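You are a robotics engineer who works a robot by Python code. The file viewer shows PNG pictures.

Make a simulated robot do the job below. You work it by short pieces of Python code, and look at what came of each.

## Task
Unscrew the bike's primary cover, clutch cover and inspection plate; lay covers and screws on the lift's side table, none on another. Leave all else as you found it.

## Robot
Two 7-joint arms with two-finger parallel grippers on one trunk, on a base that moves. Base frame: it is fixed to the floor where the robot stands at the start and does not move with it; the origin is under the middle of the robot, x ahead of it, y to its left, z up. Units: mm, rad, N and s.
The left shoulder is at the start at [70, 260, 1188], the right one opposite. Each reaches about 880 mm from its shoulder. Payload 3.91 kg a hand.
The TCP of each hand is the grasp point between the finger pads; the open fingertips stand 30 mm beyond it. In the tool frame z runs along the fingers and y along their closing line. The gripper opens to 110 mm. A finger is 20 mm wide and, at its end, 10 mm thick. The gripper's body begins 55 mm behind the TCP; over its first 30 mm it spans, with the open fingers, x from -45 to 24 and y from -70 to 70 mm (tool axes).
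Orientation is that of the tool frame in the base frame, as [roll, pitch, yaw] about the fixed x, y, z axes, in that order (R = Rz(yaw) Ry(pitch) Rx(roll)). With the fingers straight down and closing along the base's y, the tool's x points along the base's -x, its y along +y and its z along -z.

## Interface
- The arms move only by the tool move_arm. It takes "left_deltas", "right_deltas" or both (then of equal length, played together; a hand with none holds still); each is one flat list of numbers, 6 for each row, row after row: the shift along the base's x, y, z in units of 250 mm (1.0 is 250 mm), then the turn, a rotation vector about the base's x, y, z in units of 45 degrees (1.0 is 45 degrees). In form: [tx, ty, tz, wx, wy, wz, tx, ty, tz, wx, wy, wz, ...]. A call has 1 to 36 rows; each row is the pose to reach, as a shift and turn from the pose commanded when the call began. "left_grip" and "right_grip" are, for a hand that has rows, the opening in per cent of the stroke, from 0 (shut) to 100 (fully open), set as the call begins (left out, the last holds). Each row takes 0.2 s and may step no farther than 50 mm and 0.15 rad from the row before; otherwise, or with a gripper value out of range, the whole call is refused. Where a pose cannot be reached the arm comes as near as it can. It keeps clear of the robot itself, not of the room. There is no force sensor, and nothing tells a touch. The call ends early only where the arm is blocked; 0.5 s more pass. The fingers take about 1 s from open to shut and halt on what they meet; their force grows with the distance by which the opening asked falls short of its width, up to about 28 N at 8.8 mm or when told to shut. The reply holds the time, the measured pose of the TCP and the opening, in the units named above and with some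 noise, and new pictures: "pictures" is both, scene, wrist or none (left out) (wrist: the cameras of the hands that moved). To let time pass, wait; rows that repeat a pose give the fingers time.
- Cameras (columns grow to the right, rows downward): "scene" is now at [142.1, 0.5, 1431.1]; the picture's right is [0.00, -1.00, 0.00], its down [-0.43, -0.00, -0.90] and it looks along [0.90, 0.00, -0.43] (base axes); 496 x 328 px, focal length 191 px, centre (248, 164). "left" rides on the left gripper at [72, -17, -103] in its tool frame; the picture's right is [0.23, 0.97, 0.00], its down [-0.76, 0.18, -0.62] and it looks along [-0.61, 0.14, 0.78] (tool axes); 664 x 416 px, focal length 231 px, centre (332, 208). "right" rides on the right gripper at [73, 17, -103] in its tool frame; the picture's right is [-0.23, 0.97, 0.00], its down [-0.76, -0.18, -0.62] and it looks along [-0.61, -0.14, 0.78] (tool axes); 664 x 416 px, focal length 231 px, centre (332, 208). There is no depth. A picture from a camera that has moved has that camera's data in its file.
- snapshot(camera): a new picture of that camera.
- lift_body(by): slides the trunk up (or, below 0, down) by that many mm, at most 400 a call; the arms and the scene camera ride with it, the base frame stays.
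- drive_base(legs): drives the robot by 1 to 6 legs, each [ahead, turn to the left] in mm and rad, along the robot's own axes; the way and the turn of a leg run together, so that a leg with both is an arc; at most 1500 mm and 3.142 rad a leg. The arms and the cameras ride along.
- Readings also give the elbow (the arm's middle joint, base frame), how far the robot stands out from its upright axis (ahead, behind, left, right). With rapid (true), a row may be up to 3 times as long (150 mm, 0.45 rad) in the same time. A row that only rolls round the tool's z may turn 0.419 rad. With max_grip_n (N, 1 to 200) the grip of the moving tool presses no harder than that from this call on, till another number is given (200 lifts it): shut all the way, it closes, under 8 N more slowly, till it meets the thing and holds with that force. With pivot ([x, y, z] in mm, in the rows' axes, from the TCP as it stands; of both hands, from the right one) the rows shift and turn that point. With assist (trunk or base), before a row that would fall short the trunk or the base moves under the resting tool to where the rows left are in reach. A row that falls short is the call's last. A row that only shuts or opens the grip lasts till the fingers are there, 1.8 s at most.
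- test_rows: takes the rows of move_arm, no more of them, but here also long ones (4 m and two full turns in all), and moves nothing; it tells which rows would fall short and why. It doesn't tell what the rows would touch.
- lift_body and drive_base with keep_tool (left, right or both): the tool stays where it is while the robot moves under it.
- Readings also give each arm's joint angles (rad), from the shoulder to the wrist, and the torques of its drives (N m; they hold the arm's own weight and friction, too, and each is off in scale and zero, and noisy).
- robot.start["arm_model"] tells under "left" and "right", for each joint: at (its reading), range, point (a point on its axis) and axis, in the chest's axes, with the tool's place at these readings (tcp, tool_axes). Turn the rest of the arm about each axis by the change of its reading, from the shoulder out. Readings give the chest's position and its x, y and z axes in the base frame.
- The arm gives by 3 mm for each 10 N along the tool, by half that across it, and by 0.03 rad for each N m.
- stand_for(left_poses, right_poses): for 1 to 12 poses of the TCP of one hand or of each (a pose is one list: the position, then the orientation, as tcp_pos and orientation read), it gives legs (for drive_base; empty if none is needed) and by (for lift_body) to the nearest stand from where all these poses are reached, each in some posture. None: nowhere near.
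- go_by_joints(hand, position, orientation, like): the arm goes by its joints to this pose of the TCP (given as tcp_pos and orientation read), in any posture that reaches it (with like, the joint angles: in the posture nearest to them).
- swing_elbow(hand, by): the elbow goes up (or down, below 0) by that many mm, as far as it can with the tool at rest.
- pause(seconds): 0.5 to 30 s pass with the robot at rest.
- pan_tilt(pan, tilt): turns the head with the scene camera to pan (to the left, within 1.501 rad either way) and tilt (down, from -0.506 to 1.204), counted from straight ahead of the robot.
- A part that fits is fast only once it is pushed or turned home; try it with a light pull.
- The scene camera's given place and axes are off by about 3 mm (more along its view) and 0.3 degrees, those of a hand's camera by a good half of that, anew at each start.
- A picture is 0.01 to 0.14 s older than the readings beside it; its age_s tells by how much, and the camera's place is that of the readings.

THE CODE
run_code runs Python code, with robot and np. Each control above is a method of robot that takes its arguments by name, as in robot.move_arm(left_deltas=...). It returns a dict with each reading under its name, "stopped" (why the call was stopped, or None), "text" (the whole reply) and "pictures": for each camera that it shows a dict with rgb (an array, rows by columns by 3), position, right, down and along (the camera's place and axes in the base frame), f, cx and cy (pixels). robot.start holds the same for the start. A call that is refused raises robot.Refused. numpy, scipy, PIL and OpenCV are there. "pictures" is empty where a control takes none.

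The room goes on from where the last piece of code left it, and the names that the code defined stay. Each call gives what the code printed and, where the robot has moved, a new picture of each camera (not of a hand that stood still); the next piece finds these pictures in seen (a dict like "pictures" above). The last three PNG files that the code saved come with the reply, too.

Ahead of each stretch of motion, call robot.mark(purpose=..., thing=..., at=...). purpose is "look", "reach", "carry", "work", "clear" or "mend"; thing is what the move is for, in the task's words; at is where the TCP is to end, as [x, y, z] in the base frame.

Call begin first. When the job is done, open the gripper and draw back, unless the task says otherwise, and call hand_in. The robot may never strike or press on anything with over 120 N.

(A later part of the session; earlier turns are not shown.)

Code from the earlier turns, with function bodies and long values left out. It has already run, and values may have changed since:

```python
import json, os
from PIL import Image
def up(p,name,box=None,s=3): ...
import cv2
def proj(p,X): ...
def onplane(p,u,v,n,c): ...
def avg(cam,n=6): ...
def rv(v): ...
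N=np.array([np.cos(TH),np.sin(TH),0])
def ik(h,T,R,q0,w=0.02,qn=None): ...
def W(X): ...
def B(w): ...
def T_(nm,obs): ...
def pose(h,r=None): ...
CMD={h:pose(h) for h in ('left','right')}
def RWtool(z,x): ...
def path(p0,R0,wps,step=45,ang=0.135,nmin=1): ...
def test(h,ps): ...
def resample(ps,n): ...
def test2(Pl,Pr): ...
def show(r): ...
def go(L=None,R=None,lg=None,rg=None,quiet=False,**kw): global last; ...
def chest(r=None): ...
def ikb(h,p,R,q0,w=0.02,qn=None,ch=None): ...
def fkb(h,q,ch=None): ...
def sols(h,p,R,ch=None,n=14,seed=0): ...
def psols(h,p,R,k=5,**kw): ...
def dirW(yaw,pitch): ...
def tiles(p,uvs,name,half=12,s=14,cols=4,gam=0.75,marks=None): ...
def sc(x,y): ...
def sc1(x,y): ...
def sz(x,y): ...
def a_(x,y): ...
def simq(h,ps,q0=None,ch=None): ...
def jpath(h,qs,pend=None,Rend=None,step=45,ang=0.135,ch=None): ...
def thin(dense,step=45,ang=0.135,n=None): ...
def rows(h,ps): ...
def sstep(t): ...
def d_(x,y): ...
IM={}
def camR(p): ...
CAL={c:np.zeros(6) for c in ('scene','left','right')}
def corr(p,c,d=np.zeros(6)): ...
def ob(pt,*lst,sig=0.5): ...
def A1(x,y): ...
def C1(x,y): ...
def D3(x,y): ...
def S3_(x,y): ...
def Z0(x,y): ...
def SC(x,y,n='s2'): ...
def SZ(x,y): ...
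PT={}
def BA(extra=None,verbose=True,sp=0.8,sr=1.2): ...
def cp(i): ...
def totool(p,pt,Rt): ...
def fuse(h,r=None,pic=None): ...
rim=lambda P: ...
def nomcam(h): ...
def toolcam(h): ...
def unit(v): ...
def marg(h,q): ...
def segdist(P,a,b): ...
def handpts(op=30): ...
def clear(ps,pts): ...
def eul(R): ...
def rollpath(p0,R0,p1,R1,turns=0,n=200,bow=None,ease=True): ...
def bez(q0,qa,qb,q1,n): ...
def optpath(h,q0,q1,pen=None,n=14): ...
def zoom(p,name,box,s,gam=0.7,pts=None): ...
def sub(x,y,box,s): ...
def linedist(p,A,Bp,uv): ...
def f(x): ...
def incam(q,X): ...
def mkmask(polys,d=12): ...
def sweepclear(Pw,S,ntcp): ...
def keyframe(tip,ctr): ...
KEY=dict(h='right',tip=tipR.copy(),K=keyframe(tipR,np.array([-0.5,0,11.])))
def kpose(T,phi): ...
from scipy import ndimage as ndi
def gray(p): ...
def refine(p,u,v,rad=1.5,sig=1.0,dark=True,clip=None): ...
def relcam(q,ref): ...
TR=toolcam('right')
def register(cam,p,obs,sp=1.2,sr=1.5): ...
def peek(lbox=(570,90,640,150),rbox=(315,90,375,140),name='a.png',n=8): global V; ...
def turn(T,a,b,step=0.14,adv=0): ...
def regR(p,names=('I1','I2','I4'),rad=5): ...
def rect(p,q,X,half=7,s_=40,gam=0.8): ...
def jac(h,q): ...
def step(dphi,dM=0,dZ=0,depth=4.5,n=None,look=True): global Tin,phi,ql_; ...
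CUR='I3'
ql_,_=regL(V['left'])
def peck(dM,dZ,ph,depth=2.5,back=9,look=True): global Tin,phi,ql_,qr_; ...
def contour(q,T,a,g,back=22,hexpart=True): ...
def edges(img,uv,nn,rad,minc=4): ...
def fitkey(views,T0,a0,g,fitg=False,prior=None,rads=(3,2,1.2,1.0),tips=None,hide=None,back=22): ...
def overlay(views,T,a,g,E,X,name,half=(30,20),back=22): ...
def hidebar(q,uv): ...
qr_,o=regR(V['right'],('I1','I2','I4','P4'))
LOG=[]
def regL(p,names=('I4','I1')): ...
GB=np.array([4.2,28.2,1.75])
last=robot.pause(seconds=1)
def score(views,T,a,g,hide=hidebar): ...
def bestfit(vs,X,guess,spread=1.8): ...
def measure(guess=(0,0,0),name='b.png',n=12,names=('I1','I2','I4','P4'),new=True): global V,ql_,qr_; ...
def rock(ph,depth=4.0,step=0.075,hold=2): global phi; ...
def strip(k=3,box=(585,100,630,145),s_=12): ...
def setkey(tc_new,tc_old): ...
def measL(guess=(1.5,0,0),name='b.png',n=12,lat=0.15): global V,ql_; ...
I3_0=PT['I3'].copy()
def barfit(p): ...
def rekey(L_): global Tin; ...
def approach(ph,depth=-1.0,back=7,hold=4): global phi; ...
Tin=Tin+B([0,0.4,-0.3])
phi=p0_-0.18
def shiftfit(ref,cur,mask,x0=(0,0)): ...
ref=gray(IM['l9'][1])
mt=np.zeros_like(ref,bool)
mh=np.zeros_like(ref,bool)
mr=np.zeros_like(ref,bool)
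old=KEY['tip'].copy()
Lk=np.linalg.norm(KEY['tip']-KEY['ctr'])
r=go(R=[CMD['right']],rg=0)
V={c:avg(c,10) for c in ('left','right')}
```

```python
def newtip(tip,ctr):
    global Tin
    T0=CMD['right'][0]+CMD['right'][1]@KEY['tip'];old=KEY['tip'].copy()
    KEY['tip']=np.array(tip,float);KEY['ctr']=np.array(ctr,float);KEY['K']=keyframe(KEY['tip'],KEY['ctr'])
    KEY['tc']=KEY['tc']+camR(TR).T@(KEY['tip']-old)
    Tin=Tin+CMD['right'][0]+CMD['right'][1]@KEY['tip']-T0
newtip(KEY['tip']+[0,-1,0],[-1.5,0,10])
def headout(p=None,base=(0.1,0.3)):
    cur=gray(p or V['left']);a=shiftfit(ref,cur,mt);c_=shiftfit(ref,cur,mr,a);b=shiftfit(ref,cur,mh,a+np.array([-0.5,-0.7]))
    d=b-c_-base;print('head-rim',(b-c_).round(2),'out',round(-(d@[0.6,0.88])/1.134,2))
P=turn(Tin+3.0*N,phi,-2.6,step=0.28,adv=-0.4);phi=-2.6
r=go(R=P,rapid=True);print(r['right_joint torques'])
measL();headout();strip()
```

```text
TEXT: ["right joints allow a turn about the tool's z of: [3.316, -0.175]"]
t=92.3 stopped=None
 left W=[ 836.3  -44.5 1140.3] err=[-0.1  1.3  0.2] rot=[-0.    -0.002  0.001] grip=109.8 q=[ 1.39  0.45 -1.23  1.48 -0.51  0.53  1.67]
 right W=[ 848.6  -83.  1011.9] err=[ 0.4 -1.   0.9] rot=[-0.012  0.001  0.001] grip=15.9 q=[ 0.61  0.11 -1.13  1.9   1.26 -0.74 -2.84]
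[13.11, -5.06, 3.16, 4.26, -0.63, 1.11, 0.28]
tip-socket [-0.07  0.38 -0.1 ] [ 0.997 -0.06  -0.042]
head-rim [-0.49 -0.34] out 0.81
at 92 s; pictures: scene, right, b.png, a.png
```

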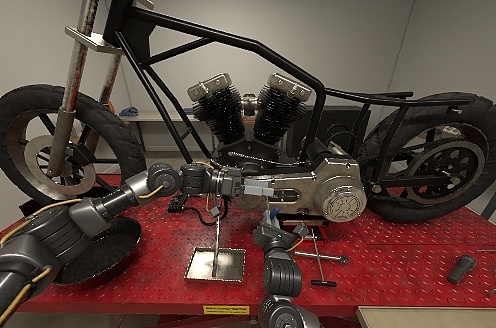

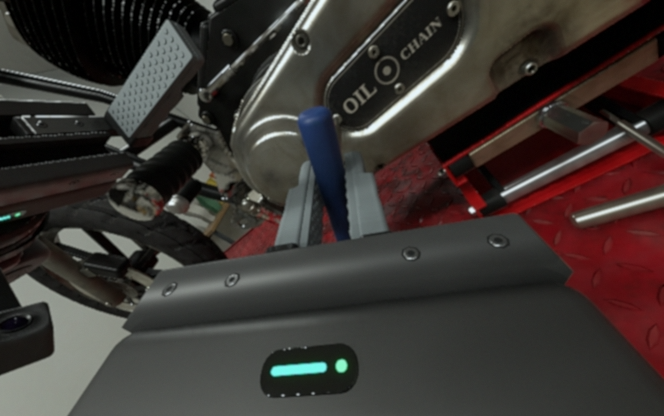

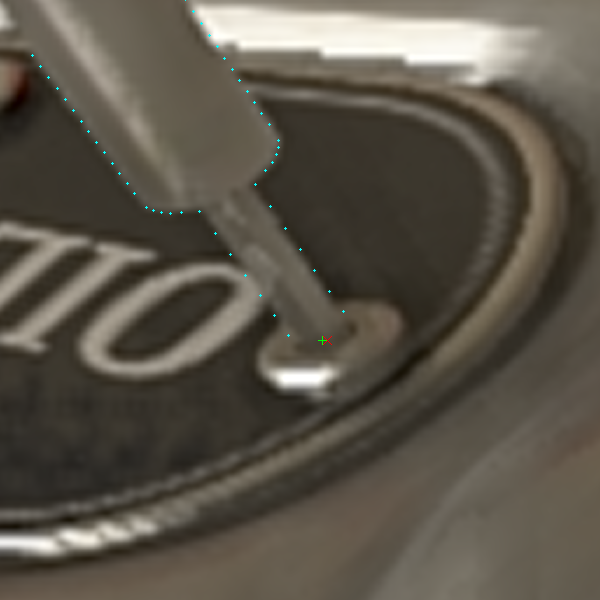

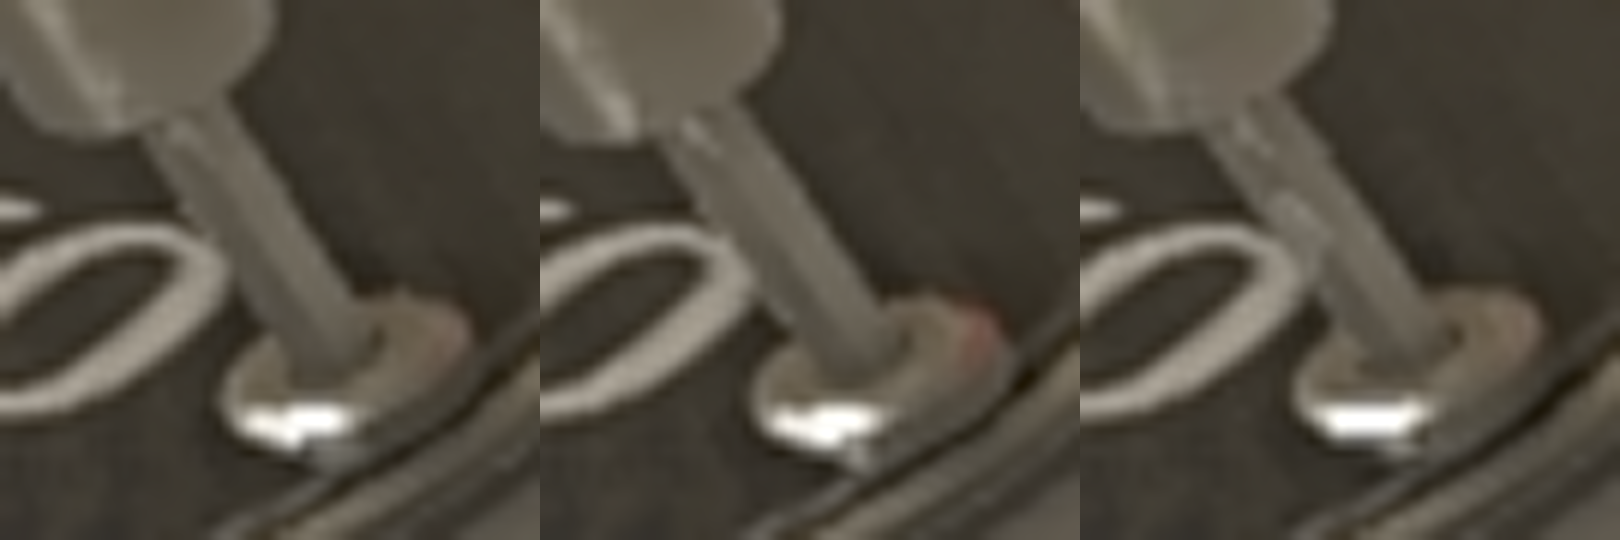

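```python
for d_ in (-1.5,-5):
    r=go(R=[kpose(Tin+d_*N,phi)]*3,quiet=True);print(d_,W(pose('right')[0]-CMD['right'][0]).round(1),r['right_joint torques'])
    V={c:avg(c,10) for c in ('left','right')};LOG.append(dict(t=last['time'],V=V,cmd=CMD['right'],phi=phi,r=last));headout()
strip()
ims=[]
for L_ in LOG[-3:]:
    zoom(L_['V']['right'],'_t.png',(290,90,370,170),6);ims.append(np.array(Image.open('_t.png')))
os.remove('_t.png');Image.fromarray(np.hstack(ims)).save('b.png')
```

```text
TEXT: ["right joints allow a turn about the tool's z of: [3.142, -0.175]"]
-1.5 [ 4.4 -1.   1.1] [12.4, -6.11, 1.81, 6.04, -0.58, 1.05, 0.22]
head-rim [-0.38 -0.35] out 0.76
TEXT: ["right joints allow a turn about the tool's z of: [3.316, -0.175]"]
-5 [3.3 0.5 0.3] [12.95, -5.26, 2.31, 4.84, -0.91, 1.02, 0.28]
head-rim [-0.36 -0.7 ] out 1.02
at 94 s; pictures: scene, right, a.png, b.png
```

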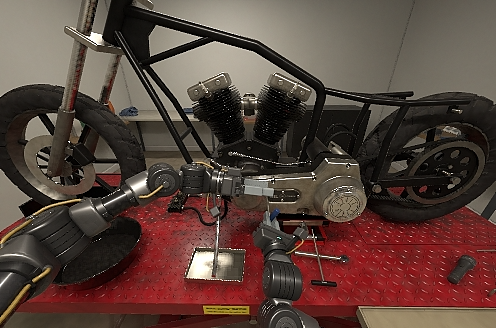

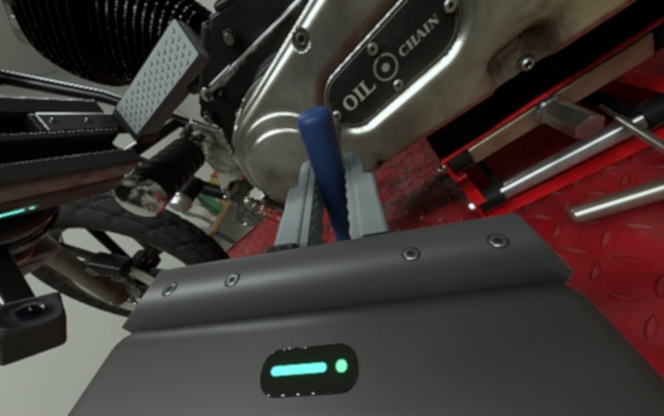

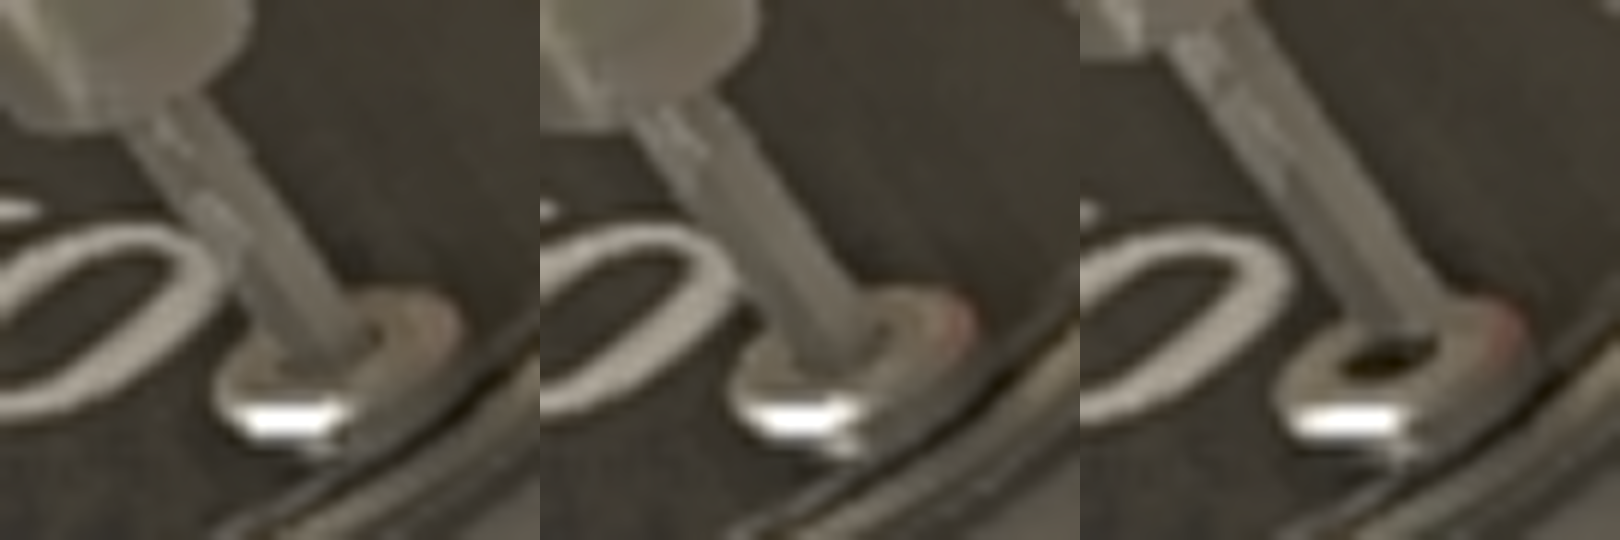

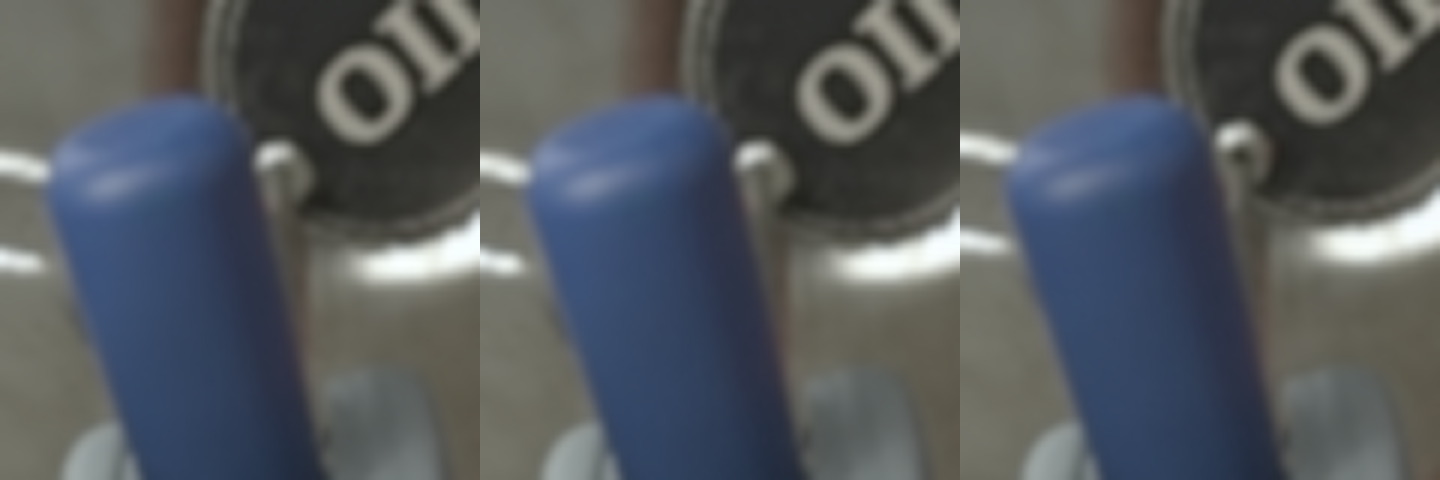

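```python
def tip_from_pixel(u,v):
    """tool-frame tip when the seated screw shows at (u,v) in the own camera"""
    d=np.array([(u-332)/231.4,(v-208)/231.4,1]);a=camR(TR).T@KEY['K'][:,2];tc=d*(KEY['tc']@a)/(d@a)
    return KEY['tip']+camR(TR)@(tc-KEY['tc'])
print(KEY['tc'],KEY['tip'])
t_=tip_from_pixel(336.3,118.0);print(t_)
KEY['tc']=KEY['tc']+camR(TR).T@(t_-KEY['tip']);KEY['tip']=t_;KEY['K']=keyframe(KEY['tip'],KEY['ctr'])
PT['I3']=I3_0-0.85*N
Tin=PT['I3']+B([0.3,0.5,-1.0]);print(W(Tin-PT['I3']))
ph=phi+5*np.pi/3
P=turn(Tin-9*N,phi,ph,step=0.38)+[kpose(Tin+d_*N,ph) for d_ in (-9,-6,-4,-2.5,-2.5,-2.5,-2.5)];phi=ph
r=go(R=P,rapid=True)
e=measure((-1.5,0,0));headout()
```

```text
[  5.55632022 -87.25403573 227.15898368] [  0.3          4.29256503 131.2196685 ]
[  1.64768787   3.22836752 131.23734136]
[ 0.3  0.5 -1. ]
TEXT: ["right joints allow a turn about the tool's z of: [0.0, -5.236]"]
t=98.2 stopped=None
 left W=[ 837.9  -43.8 1139. ] err=[ 1.6  2.  -1.1] rot=[-0.    -0.002  0.001] grip=109.8 q=[ 1.39  0.45 -1.23  1.48 -0.51  0.53  1.67]
 right W=[ 842.1  -81.  1015. ] err=[ 0.4 -0.6  2. ] rot=[-0.009  0.005 -0.002] grip=15.9 q=[ 0.38 -0.13 -0.75  1.95  0.99 -0.65  2.14]
t 98.2 tip-socket [-1.98 -1.44  0.36] +- [0.14 0.22 0.15] axis [ 1.    -0.001 -0.001] | in cam [  5.4 -87.8 227.3] | hand-cmd [ 1.3 -4.5  5.6] score 61
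head-rim [-0.42 -0.44] out 0.85
at 98 s; pictures: scene, right, b.png
```

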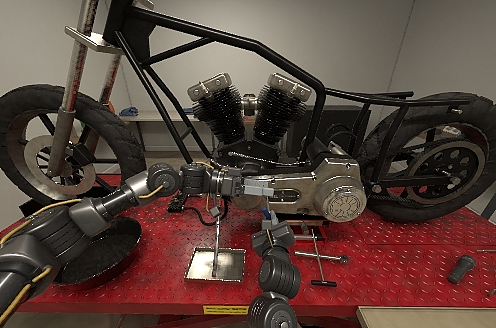

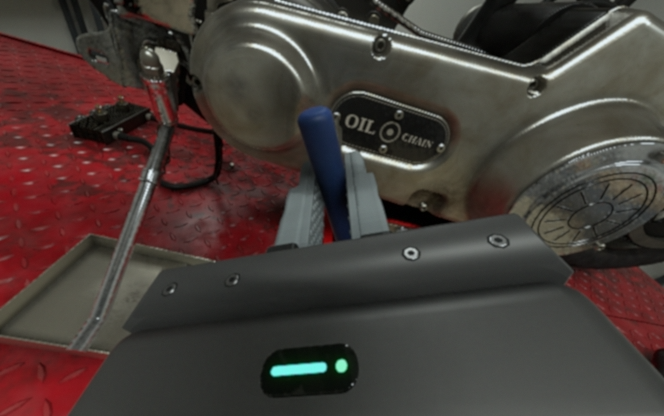

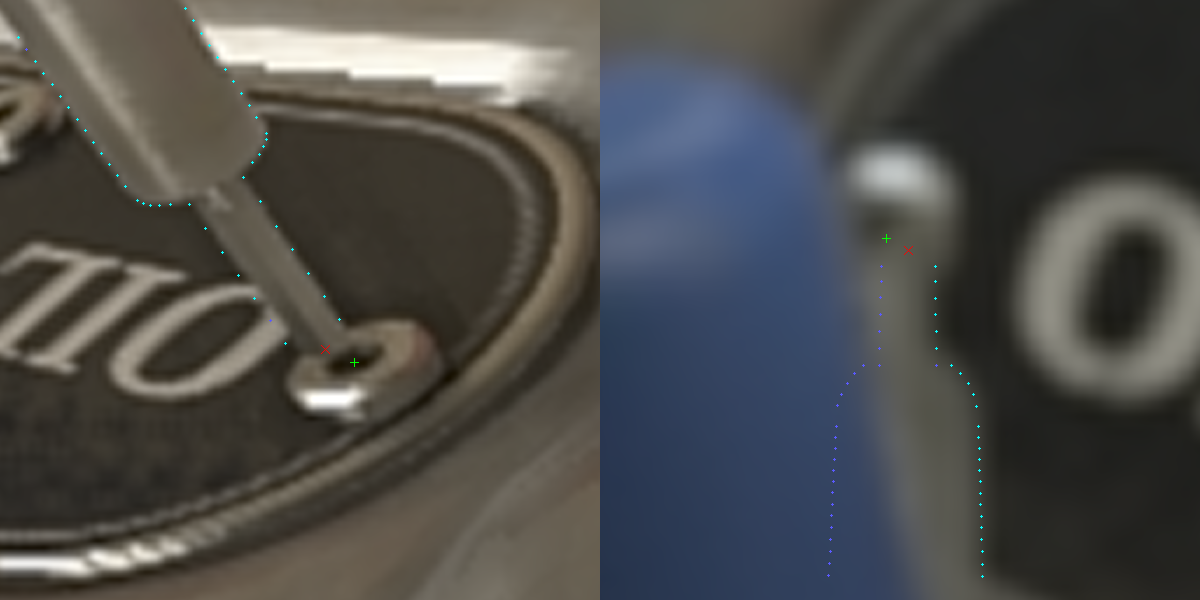

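```python
Tc=CMD['right'][0]+CMD['right'][1]@KEY['tip'];Tin=Tc-B(e)
P=[kpose(Tin+d_*N,phi) for d_ in (-2,-2,-1,0.5,2,3.5,3.5,3.5)]
r=go(R=P,quiet=True);print(r['right_joint torques'])
e=measure((1.5,0,0));strip()
```

```text
TEXT: ["right joints allow a turn about the tool's z of: [0.0, -5.236]"]
[12.04, -7.93, -0.08, 5.26, -1.69, 1.02, 0.28]
t 99.9 tip-socket [ 1.07 -0.45 -0.29] +- [0.16 0.28 0.2 ] axis [ 1.    -0.008 -0.017] | in cam [  5.6 -87.3 227.9] | hand-cmd [-1.3 -4.5  6.1] score 54
at 100 s; pictures: scene, b.png, a.png
```

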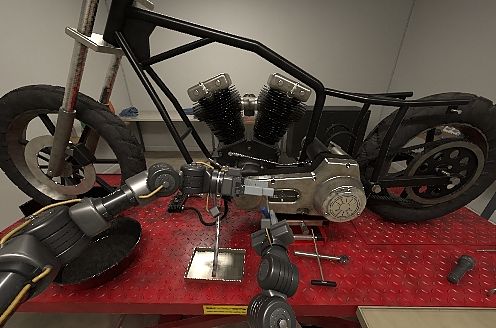

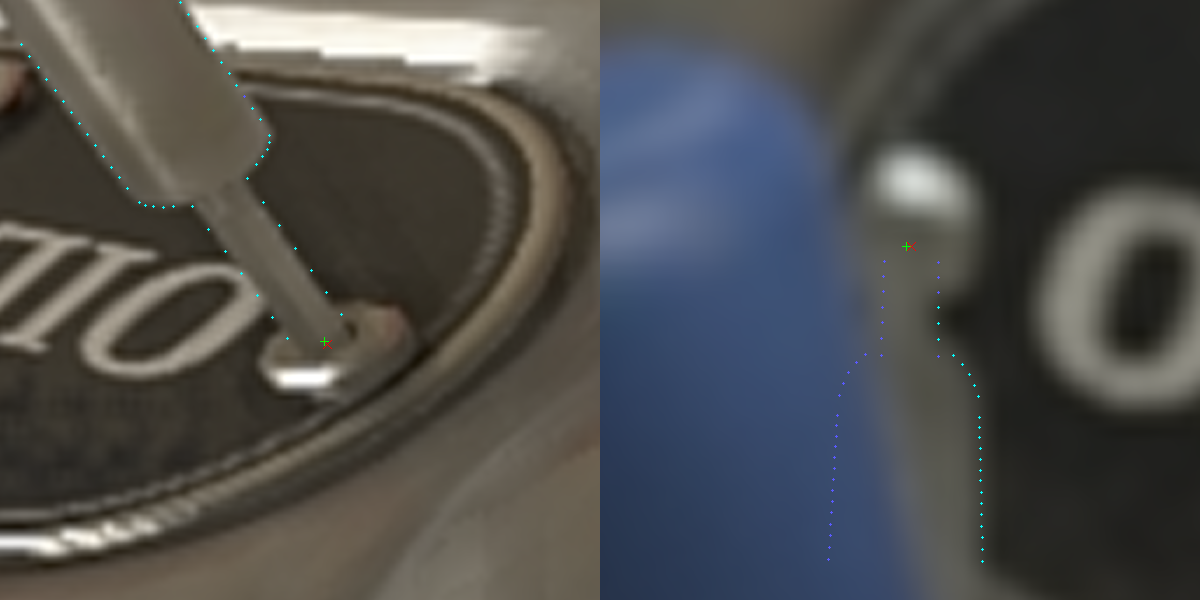

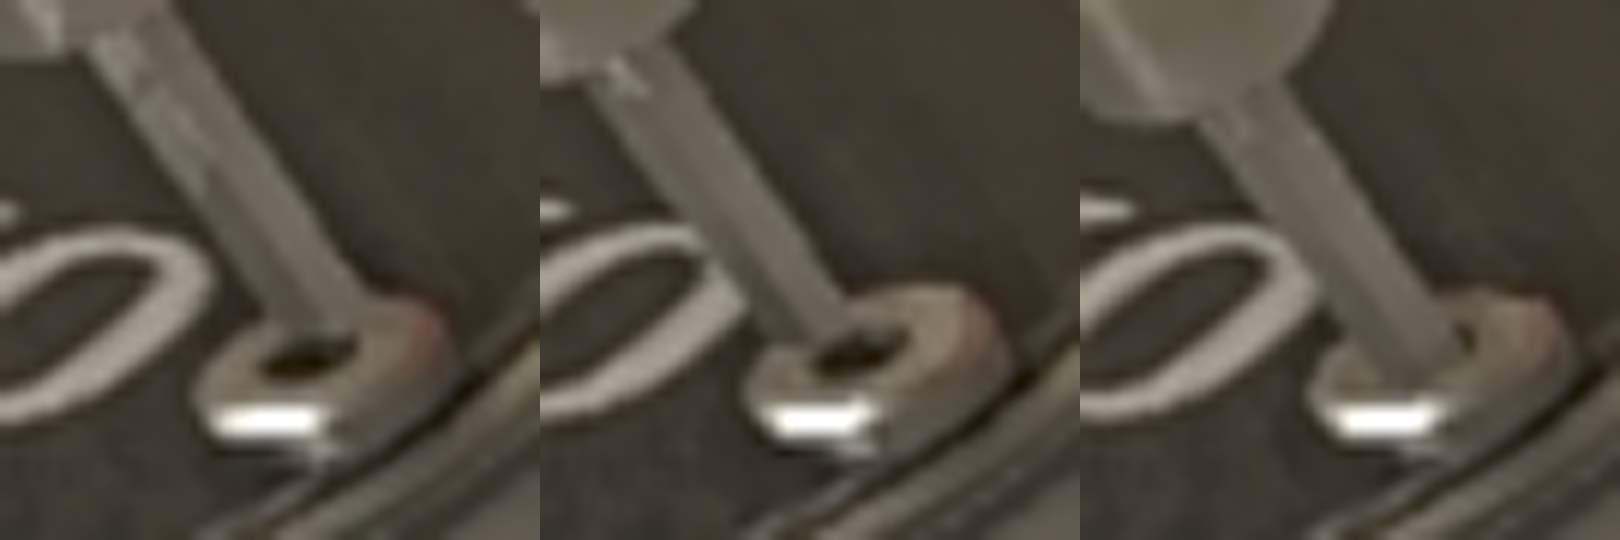

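```python
def depthL(p=None):
    """tip depth from the left picture, with the key's axis held to the hand's"""
    p=p or V['left'];q,_=regL(p);a=CMD['right'][1]@KEY['K'][:,2];best=[]
    for dn in (0,2):
        f_=fitkey([q],PT[CUR]+dn*N,a,GB,prior=[3,0.25,0.25],rads=(2.5,1.5,1.0));best.append((score([q],*f_[:3]),f_))
    T,a,g,sd,E=max(best,key=lambda t:t[0])[1]
    sh=proj(q,T-a*GB[1]);o=proj(q,PT[CUR]-N*GB[1]);dN=proj(q,PT[CUR]-N*(GB[1]-1))-o
    return round(float((sh-o)@dN/(dN@dN)),2),(sh-o).round(1)
print(depthL())
for k in range(3):
    rock(phi-0.17,depth=3.3,step=0.09,hold=1)
    V={c:avg(c,10) for c in ('left','right')};LOG.append(dict(t=last['time'],V=V,cmd=CMD['right'],phi=phi,r=last))
    print(round(phi,2),depthL(),last['right_joint torques'],W(pose('right')[0]-CMD['right'][0]).round(1))
strip(4,s_=9)
```

```text
(0.62, array([-0.2,  1.1]))
TEXT: ["right joints allow a turn about the tool's z of: [0.175, -5.061]"]
2.47 (0.69, array([-0.2,  1.2])) [12.08, -7.32, -0.35, 4.78, -1.61, 0.73, 0.26] [-0.9  0.   0.4]
TEXT: ["right joints allow a turn about the tool's z of: [0.349, -4.887]"]
2.3 (0.83, array([-0.4,  1.5])) [11.95, -7.19, 0.37, 5.61, -1.63, 0.96, 0.29] [-1.6  2.   1.7]
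TEXT: ["right joints allow a turn about the tool's z of: [0.349, -4.712]"]
2.13 (0.89, array([-0.6,  1.7])) [12.65, -7.4, 0.11, 5.03, -1.9, 0.76, 0.3] [-1.7  2.2  1.5]
at 102 s; pictures: scene, right, a.png
```

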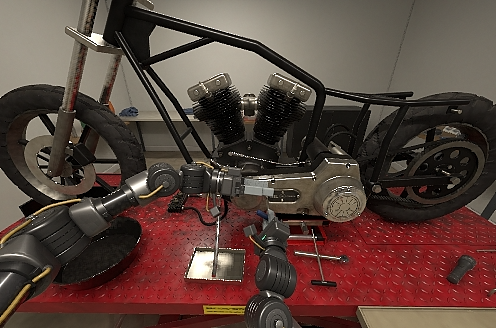

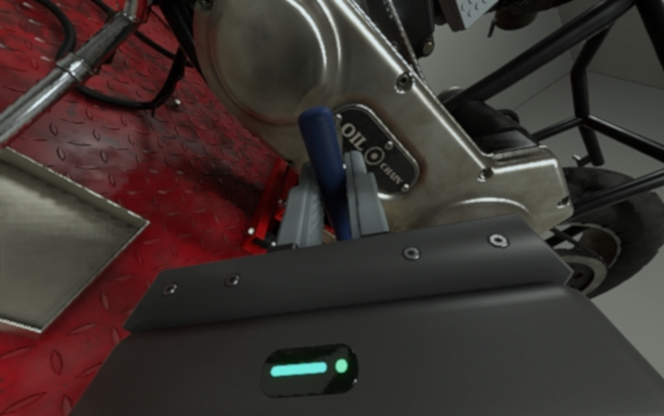

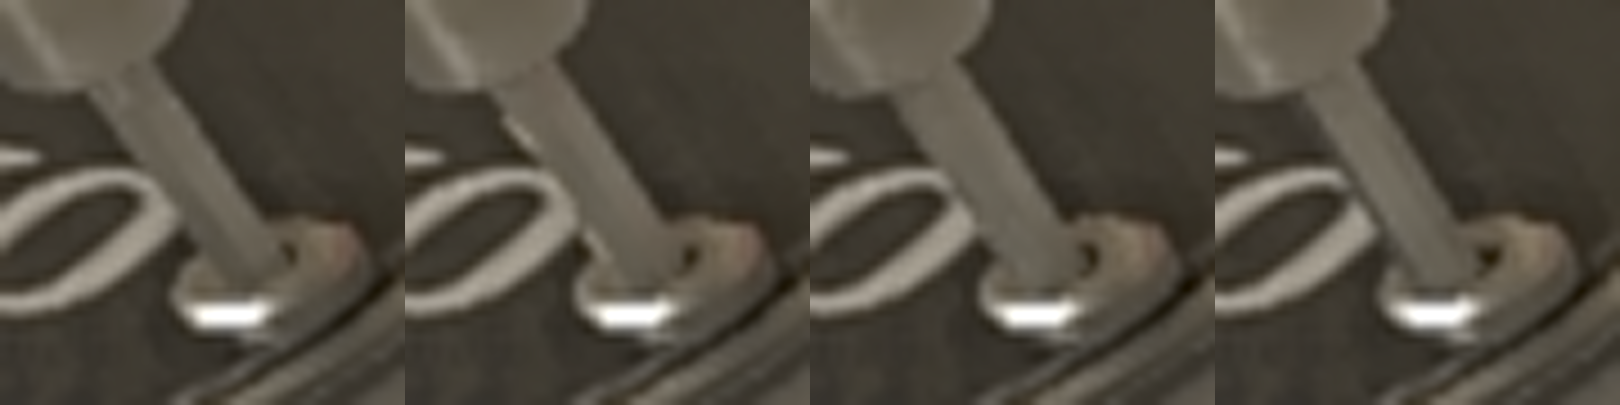

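```python
Tin=Tin+B([0,0,-0.8])
for ph in (2.55,2.75,2.95):
    rock(ph,depth=3.3,step=0.09,hold=1)
    V={c:avg(c,10) for c in ('left','right')};LOG.append(dict(t=last['time'],V=V,cmd=CMD['right'],phi=phi,r=last))
    d_=depthL();print(round(phi,2),d_,last['right_joint torques'],W(pose('right')[0]-CMD['right'][0]).round(1))
    if d_[0]>1.7: break
strip(4,s_=9)
```

```text
TEXT: ["right joints allow a turn about the tool's z of: [0.175, -5.236]"]
2.55 (0.68, array([0., 1.])) [11.99, -7.07, 0.44, 5.21, -1.19, 1.03, 0.3] [-0.3 -0.1  2.3]
TEXT: ["right joints allow a turn about the tool's z of: [0.0, -5.411]"]
2.75 (0.8, array([0.9, 0.5])) [11.76, -7.62, 0.26, 5.47, -1.23, 0.86, 0.3] [-0.3  0.2  2.1]
TEXT: ["right joints allow a turn about the tool's z of: [0.0, -5.585]"]
2.95 (0.39, array([0.4, 0.3])) [11.38, -7.76, 0.12, 4.93, -1.1, 0.98, 0.25] [-0.3  0.1  2.4]
at 106 s; pictures: scene, right, a.png
```

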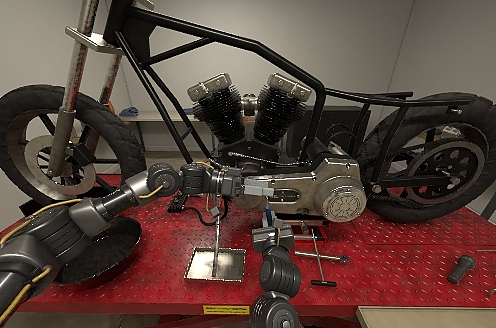

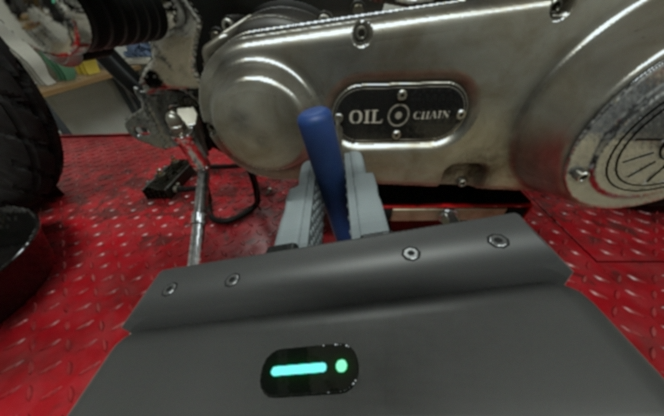

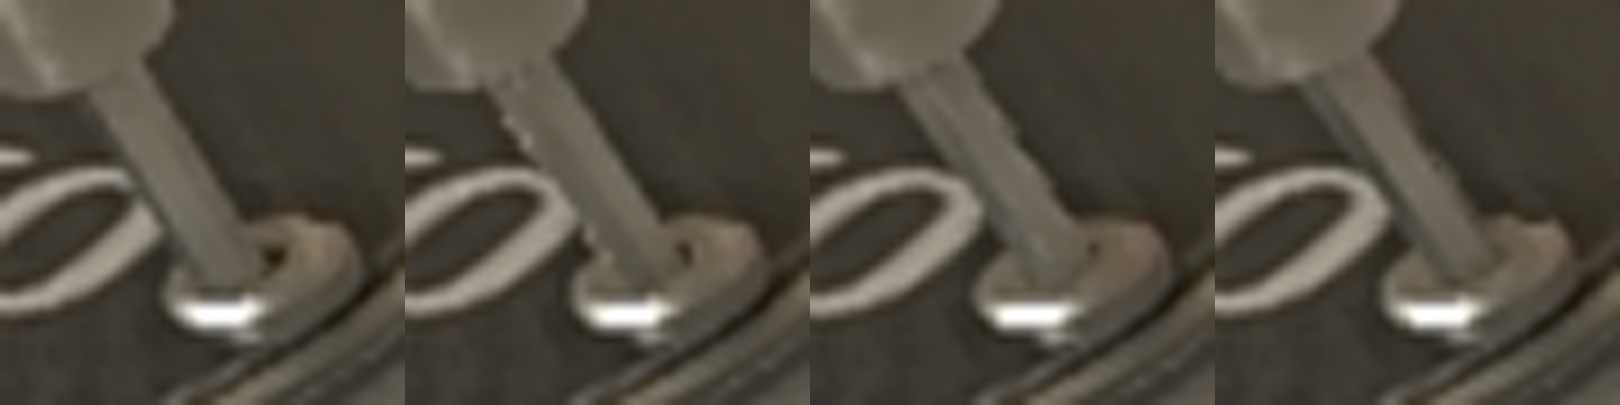

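```python
for ph in (2.95,2.75,2.55):
    if ph==phi: go(R=[kpose(Tin+d_*N,phi) for d_ in (4.5,5.8,5.8)],quiet=True)
    else: rock(ph,depth=5.8,step=0.09,hold=1)
    V={c:avg(c,10) for c in ('left','right')};LOG.append(dict(t=last['time'],V=V,cmd=CMD['right'],phi=phi,r=last))
    d_=depthL();print(round(phi,2),d_,last['right_joint torques'],W(pose('right')[0]-CMD['right'][0]).round(1))
    if d_[0]>1.7: break
strip(4,s_=9)
```

```text
TEXT: ["right joints allow a turn about the tool's z of: [0.0, -5.585]"]
2.95 (0.53, array([0.6, 0.4])) [12.64, -6.8, 0.76, 5.04, -1.51, 0.97, 0.29] [-2.7  0.4  2.6]
TEXT: ["right joints allow a turn about the tool's z of: [0.175, -5.411]"]
2.75 (2.73, array([2. , 2.6])) [12.78, -7.29, 0.68, 5.31, -1.06, 1.27, 0.27] [-0.1  0.4  1.1]
at 108 s; pictures: scene, right, a.png
```

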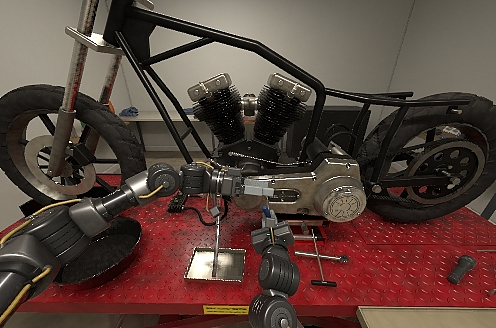

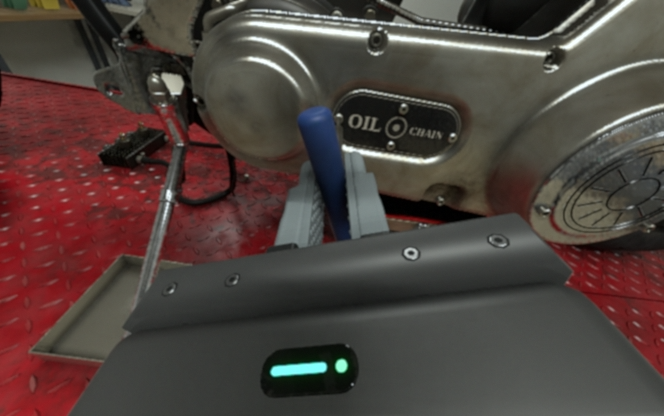

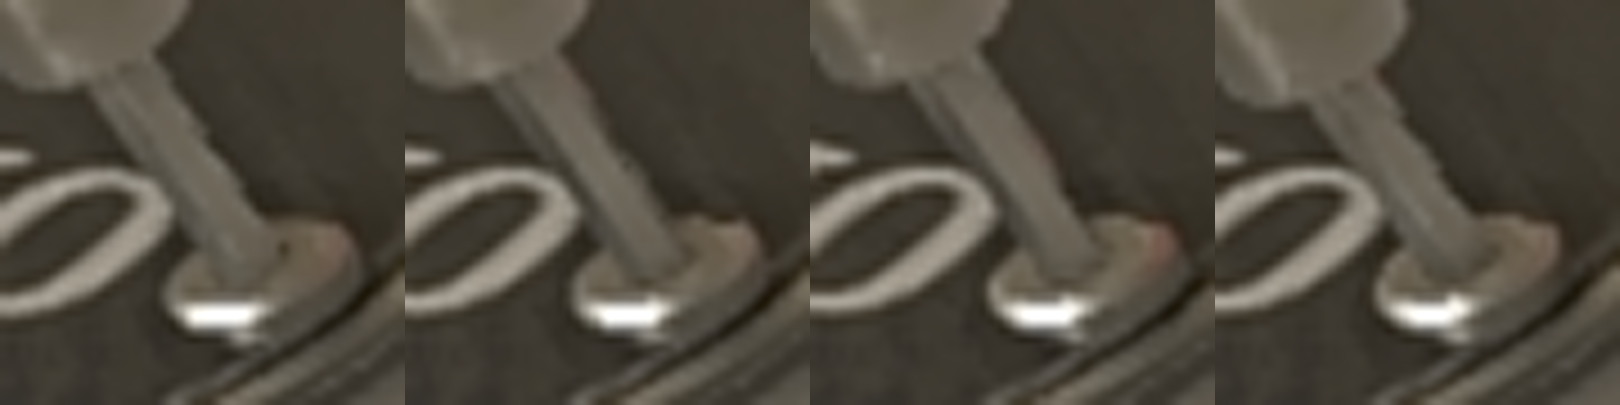

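```python
GB=np.array([4.2,27.8,1.75])
P=turn(Tin+5.2*N,phi,-2.65,step=0.36,adv=-0.8);phi=-2.65
r=go(R=P,rapid=True,quiet=True);print(r['right_joint torques'],r['right_joint angles'])
V={c:avg(c,10) for c in ('left','right')};LOG.append(dict(t=last['time'],V=V,cmd=CMD['right'],phi=phi,r=last));headout()
r=go(R=[kpose(Tin+d_*N,phi) for d_ in (0,-4,-8,-8)],quiet=True)
V={c:avg(c,10) for c in ('left','right')};LOG.append(dict(t=last['time'],V=V,cmd=CMD['right'],phi=phi,r=last));headout()
strip(3)
ims=[]
for L_ in LOG[-3:]:
    zoom(L_['V']['right'],'_t.png',(290,90,370,170),6);ims.append(np.array(Image.open('_t.png')))
os.remove('_t.png');Image.fromarray(np.hstack(ims)).save('b.png')
```

```text
TEXT: ["right joints allow a turn about the tool's z of: [3.142, -0.175]"]
[13.9, -4.89, 2.85, 3.86, -0.59, 0.96, 0.24] [0.613, 0.098, -1.127, 1.901, 1.272, -0.754, -2.899]
head-rim [-1.06 -1.07] out 1.67
TEXT: ["right joints allow a turn about the tool's z of: [2.967, 0.0]"]
head-rim [-0.9  -1.43] out 1.87
at 113 s; pictures: scene, right, a.png, b.png
```

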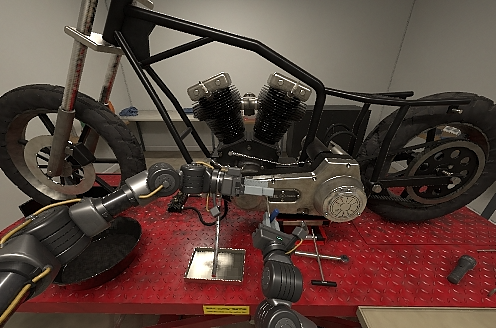

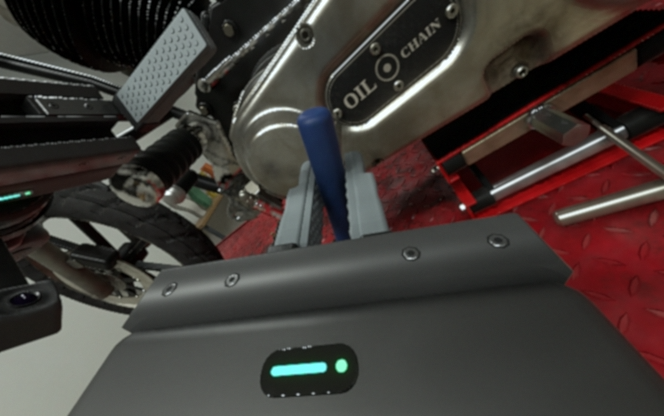

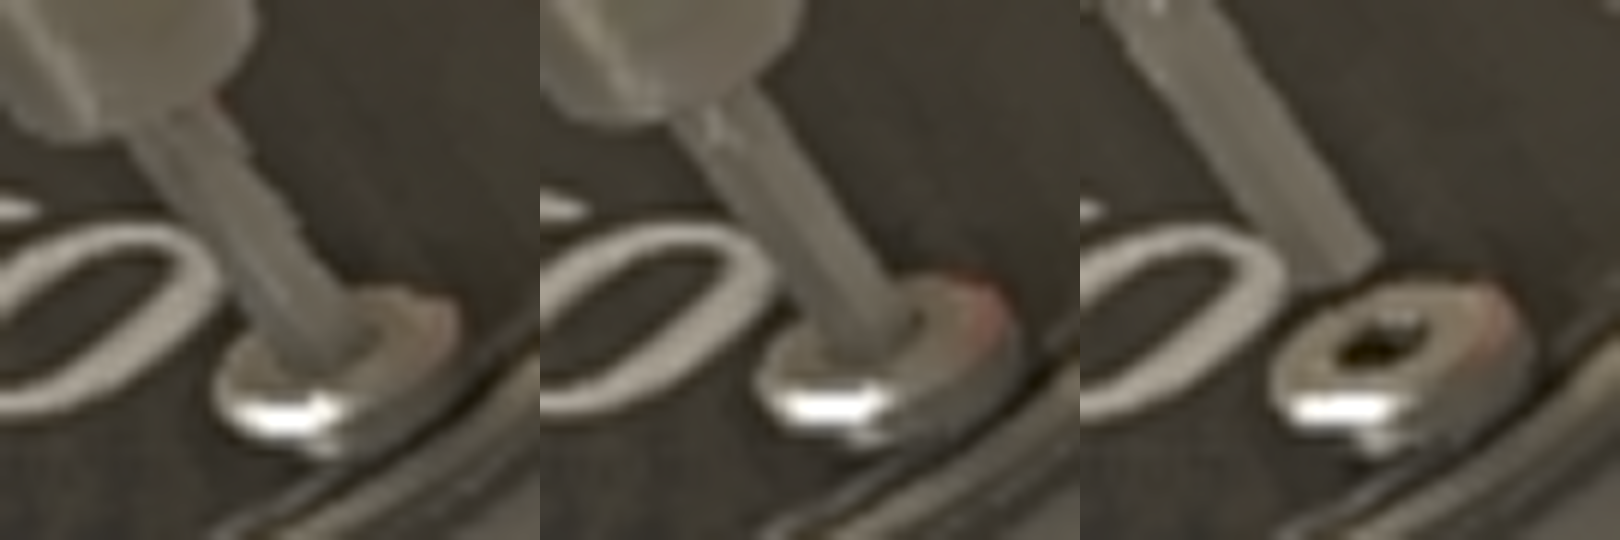

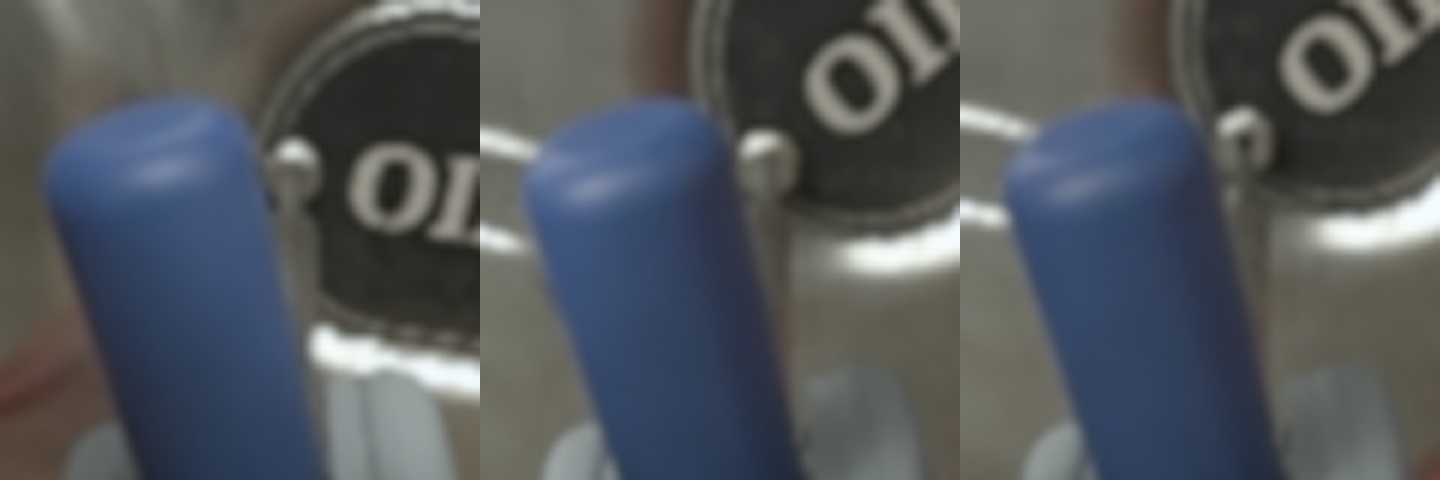

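```python
def go(L=None,R=None,lg=None,rg=None,quiet=False,**kw):
    global last
    n=max(len(L or []),len(R or []))
    if L: L=resample(L,n)
    if R: R=resample(R,n)
    for i in range(0,n,36):
        a={}
        if L:
            a['left_deltas']=rows('left',L[i:i+36])
            if lg is not None: a['left_grip']=float(lg)
        if R:
            a['right_deltas']=rows('right',R[i:i+36])
            if rg is not None: a['right_grip']=float(rg)
        r=robot.move_arm(**a,**kw);last=r
        if L: CMD['left']=L[i:i+36][-1]
        if R: CMD['right']=R[i:i+36][-1]
        extra=[x for x in r['text'].split('\n') if not any(x.startswith(k) for k in ('time','left_','right_','trunk','robot x','stands','chest','head')) and 'joints allow' not in x]
        if extra: print('TEXT:',extra)
        if r['stopped']:
            print('STOPPED',r['stopped']);show(r);raise RuntimeError('stopped')
    if not quiet: show(r)
    return r
OUT={'I3':1.7};P0={k:PT[k].copy() for k in PT};P0['I3']=I3_0;PT['I3']=I3_0-1.7*N
def tipcmd(): return CMD['right'][0]+CMD['right'][1]@KEY['tip']
def blobs(p,cam,names,sig=1.0):
    q=corr(p,CAL[cam]);d=refine(p,*proj(q,PT['dot']),rad=5,sig=2,dark=False);sh=np.array(d)-proj(q,PT['dot'])
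    q=register(cam,p,{'dot':d});o={'dot':d}
    for k in names:
        u=proj(q,PT[k])
        if 10<u[0]<654 and 10<u[1]<400:
            f_=refine(p,*u,rad=1.2,sig=sig)
            if np.linalg.norm(np.array(f_)-u)<1.1: o[k]=f_
    return register(cam,p,o),o
BIAS={}
def measure(guess=(0,0,0),name='b.png',n=10,first=False,new=True):
    global V,ql_,qr_
    if new: V={c:avg(c,n) for c in ('left','right')}
    oth=[k for k in ('I1','I2','I3','I4') if k!=CUR and k not in OUT]
    ql_,oL=blobs(V['left'],'left',oth);qr_,oR=blobs(V['right'],'right',oth+['P4'])
    if first:
        u=proj(ql_,PT[CUR]);f_=refine(V['left'],*u,rad=1.5,sig=1.5);BIAS[CUR]=np.array(f_)-u;print('socket bias',BIAS[CUR].round(2))
    b=BIAS.get(CUR,np.zeros(2));ql_=dict(ql_);ql_['cx']+=b[0];ql_['cy']+=b[1]
    vs=[ql_,qr_];(T,a,g,sd,E),sc_=bestfit(vs,PT[CUR],guess)
    if name: overlay(vs,T,a,g,E,PT[CUR],name,half=(40,20))
    pl_=W(onplane(ql_,*proj(ql_,T),N,PT[CUR]@N)-PT[CUR])[1:]
    print('t',last['time'],'phi %.2f'%phi,'tip-socket',W(T-PT[CUR]).round(2),'on plane',pl_.round(2),'axis',W(a).round(3),'in cam',incam(qr_,T).round(1),'score',round(sc_),'tq',last['right_joint torques'][0])
    LOG.append(dict(t=last['time'],V=V,ql=ql_,qr=qr_,T=T,a=a,cmd=CMD['right'],phi=phi,r=last,pl=pl_))
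    return W(T-PT[CUR])
def nextscrew(name,ph=2.95,stand=5,dl=None):
    global CUR,Tin,phi
    T0=tipcmd();d=PT[name]-P0[CUR];Tn=PT[name]+(Tin-PT[CUR])*[1,1,1];Tn=Tn-N*((Tn-PT[name])@N-0.8)
    n=int(np.ceil(abs(ph-phi)/0.38));P=[];Pl=[];pl0,Rl0=CMD['left'];dl=d if dl is None else dl
    for i in range(1,n+1):
        t=sstep(i/n);P.append(kpose(T0+(Tn-14*N-T0)*t-N*4*np.sin(np.pi*i/n),phi+(ph-phi)*i/n));Pl.append((pl0+dl*t,Rl0))
    P+=[kpose(Tn-d_*N,ph) for d_ in (12,9,stand+1.5,stand,stand,stand,stand)]
    print(test2(Pl,P))
    robot.mark(purpose='reach',thing='screw %s with the key'%NAMES.get(name,name),at=P[-1][0].tolist())
    CUR=name;Tin=Tn;phi=ph
    return go(L=Pl,R=P,rapid=True,quiet=True)
NAMES=dict(I1='rear of the inspection plate',I2='bottom of the inspection plate',I3='front of the inspection plate',I4='top of the inspection plate')
print(W(Tin-P0['I3']))
t_=tip_from_pixel(337.8,117.0);KEY['tc']=KEY['tc']+camR(TR).T@(t_-KEY['tip']);KEY['tip']=t_;KEY['K']=keyframe(KEY['tip'],KEY['ctr']);print(t_)
Tin=PT['I3']+B([0.8,0.5,-1.5])
nextscrew('I2')
e=measure((-4,0,0),first=True)
```

```text
[-1.0678434   1.93690196 -2.15875937]
[  2.25733145   4.86588521 131.17790854]
every row is in reach
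socket bias [-1.5  0. ]
t 117.0 phi 2.95 tip-socket [-5.16  0.23  1.28] on plane [-4.09 -1.13] axis [ 1.    -0.002 -0.005] in cam [  5.3 -89.3 224.3] score 41 tq 9.78
at 117 s; pictures: scene, right, left, b.png
```

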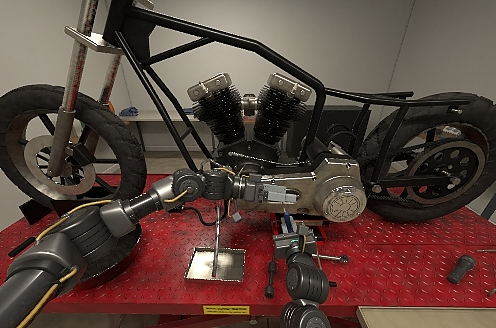

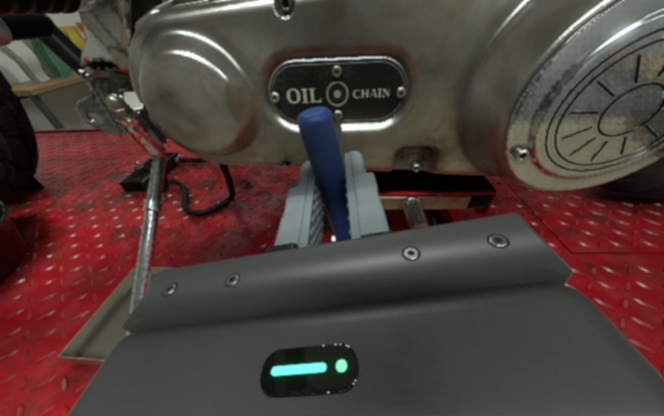

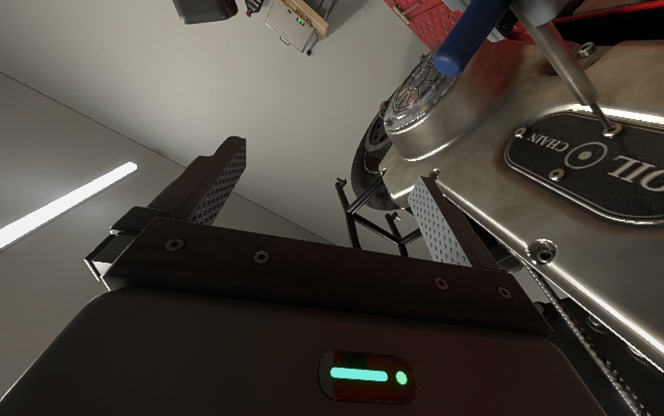

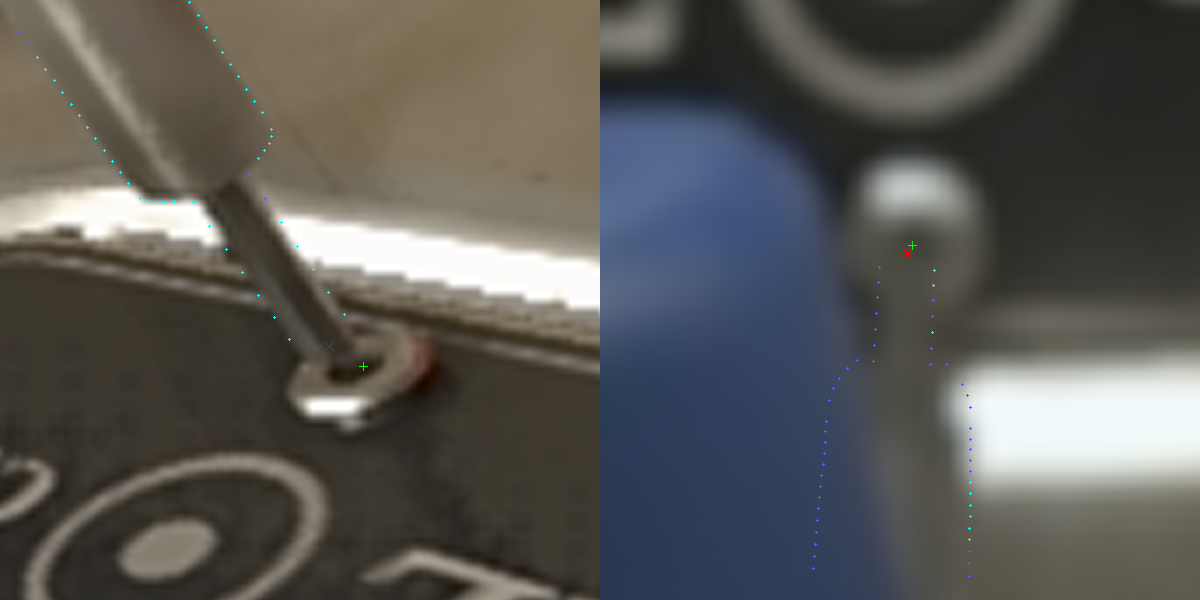

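```python
def centroid(p,u,v,rad=9,dark=False):
    G=gray(p);s_=4;A=np.array([[1/s_,0,u-rad-0.5],[0,1/s_,v-rad-0.5]]);n=2*rad*s_+1
    t=cv2.warpAffine(G,A,(n,n),flags=cv2.INTER_LINEAR|cv2.WARP_INVERSE_MAP)
    if dark: t=-t
    c=rad*s_;hi=ndi.gaussian_filter(t,3)[c,c];lo=np.percentile(t,25);th=(hi+lo)/2
    lab,_=ndi.label(t>th);m=lab==lab[c,c]
    if lab[c,c]==0: return None
    m=ndi.binary_dilation(m,iterations=3);w=np.clip((t-lo)/(hi-lo)-0.2,0,0.6)*m
    yy,xx=(np.mgrid[:n,:n]-c)/s_
    return (u+(w*xx).sum()/w.sum(),v+(w*yy).sum()/w.sum())
def dotpx(p,q):
    d=refine(p,*proj(q,PT['dot']),rad=5,sig=2,dark=False);c=centroid(p,*d)
    return d,c
for nm in ('l2','l6','l9','r6','r8','r9'):
    print(nm,np.round(dotpx(IM[nm][1],cp(nm)),2).tolist(),proj(cp(nm),PT['dot']).round(2))
q=corr(V['left'],CAL['left']);d,c=dotpx(V['left'],q);print(d,c)
q=register('left',V['left'],{'dot':c})
tiles(V['left'],[tuple(proj(q,PT[k])) for k in ('dot','I2','I4','I1','P4','P1')],'a.png',half=14,s=12,cols=3)
```

```text
l2 [[313.36, 162.73], [313.3, 162.72]] [313.49 162.73]
l6 [[406.8, 226.65], [406.8, 226.62]] [406.8  226.53]
l9 [[542.38, 116.07], [542.39, 115.96]] [542.25 115.82]
r6 [[237.43, 151.46], [237.45, 151.45]] [237.43 151.33]
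r8 [[233.8, 155.13], [233.77, 155.13]] [233.8  155.13]
r9 [[396.81, 102.1], [396.76, 102.14]] [396.69 101.98]
(np.float64(587.3109193848334), np.float64(154.6756068755505)) (np.float64(585.0304562504217), np.float64(155.4719153167926))
at 117 s; pictures: a.png
```

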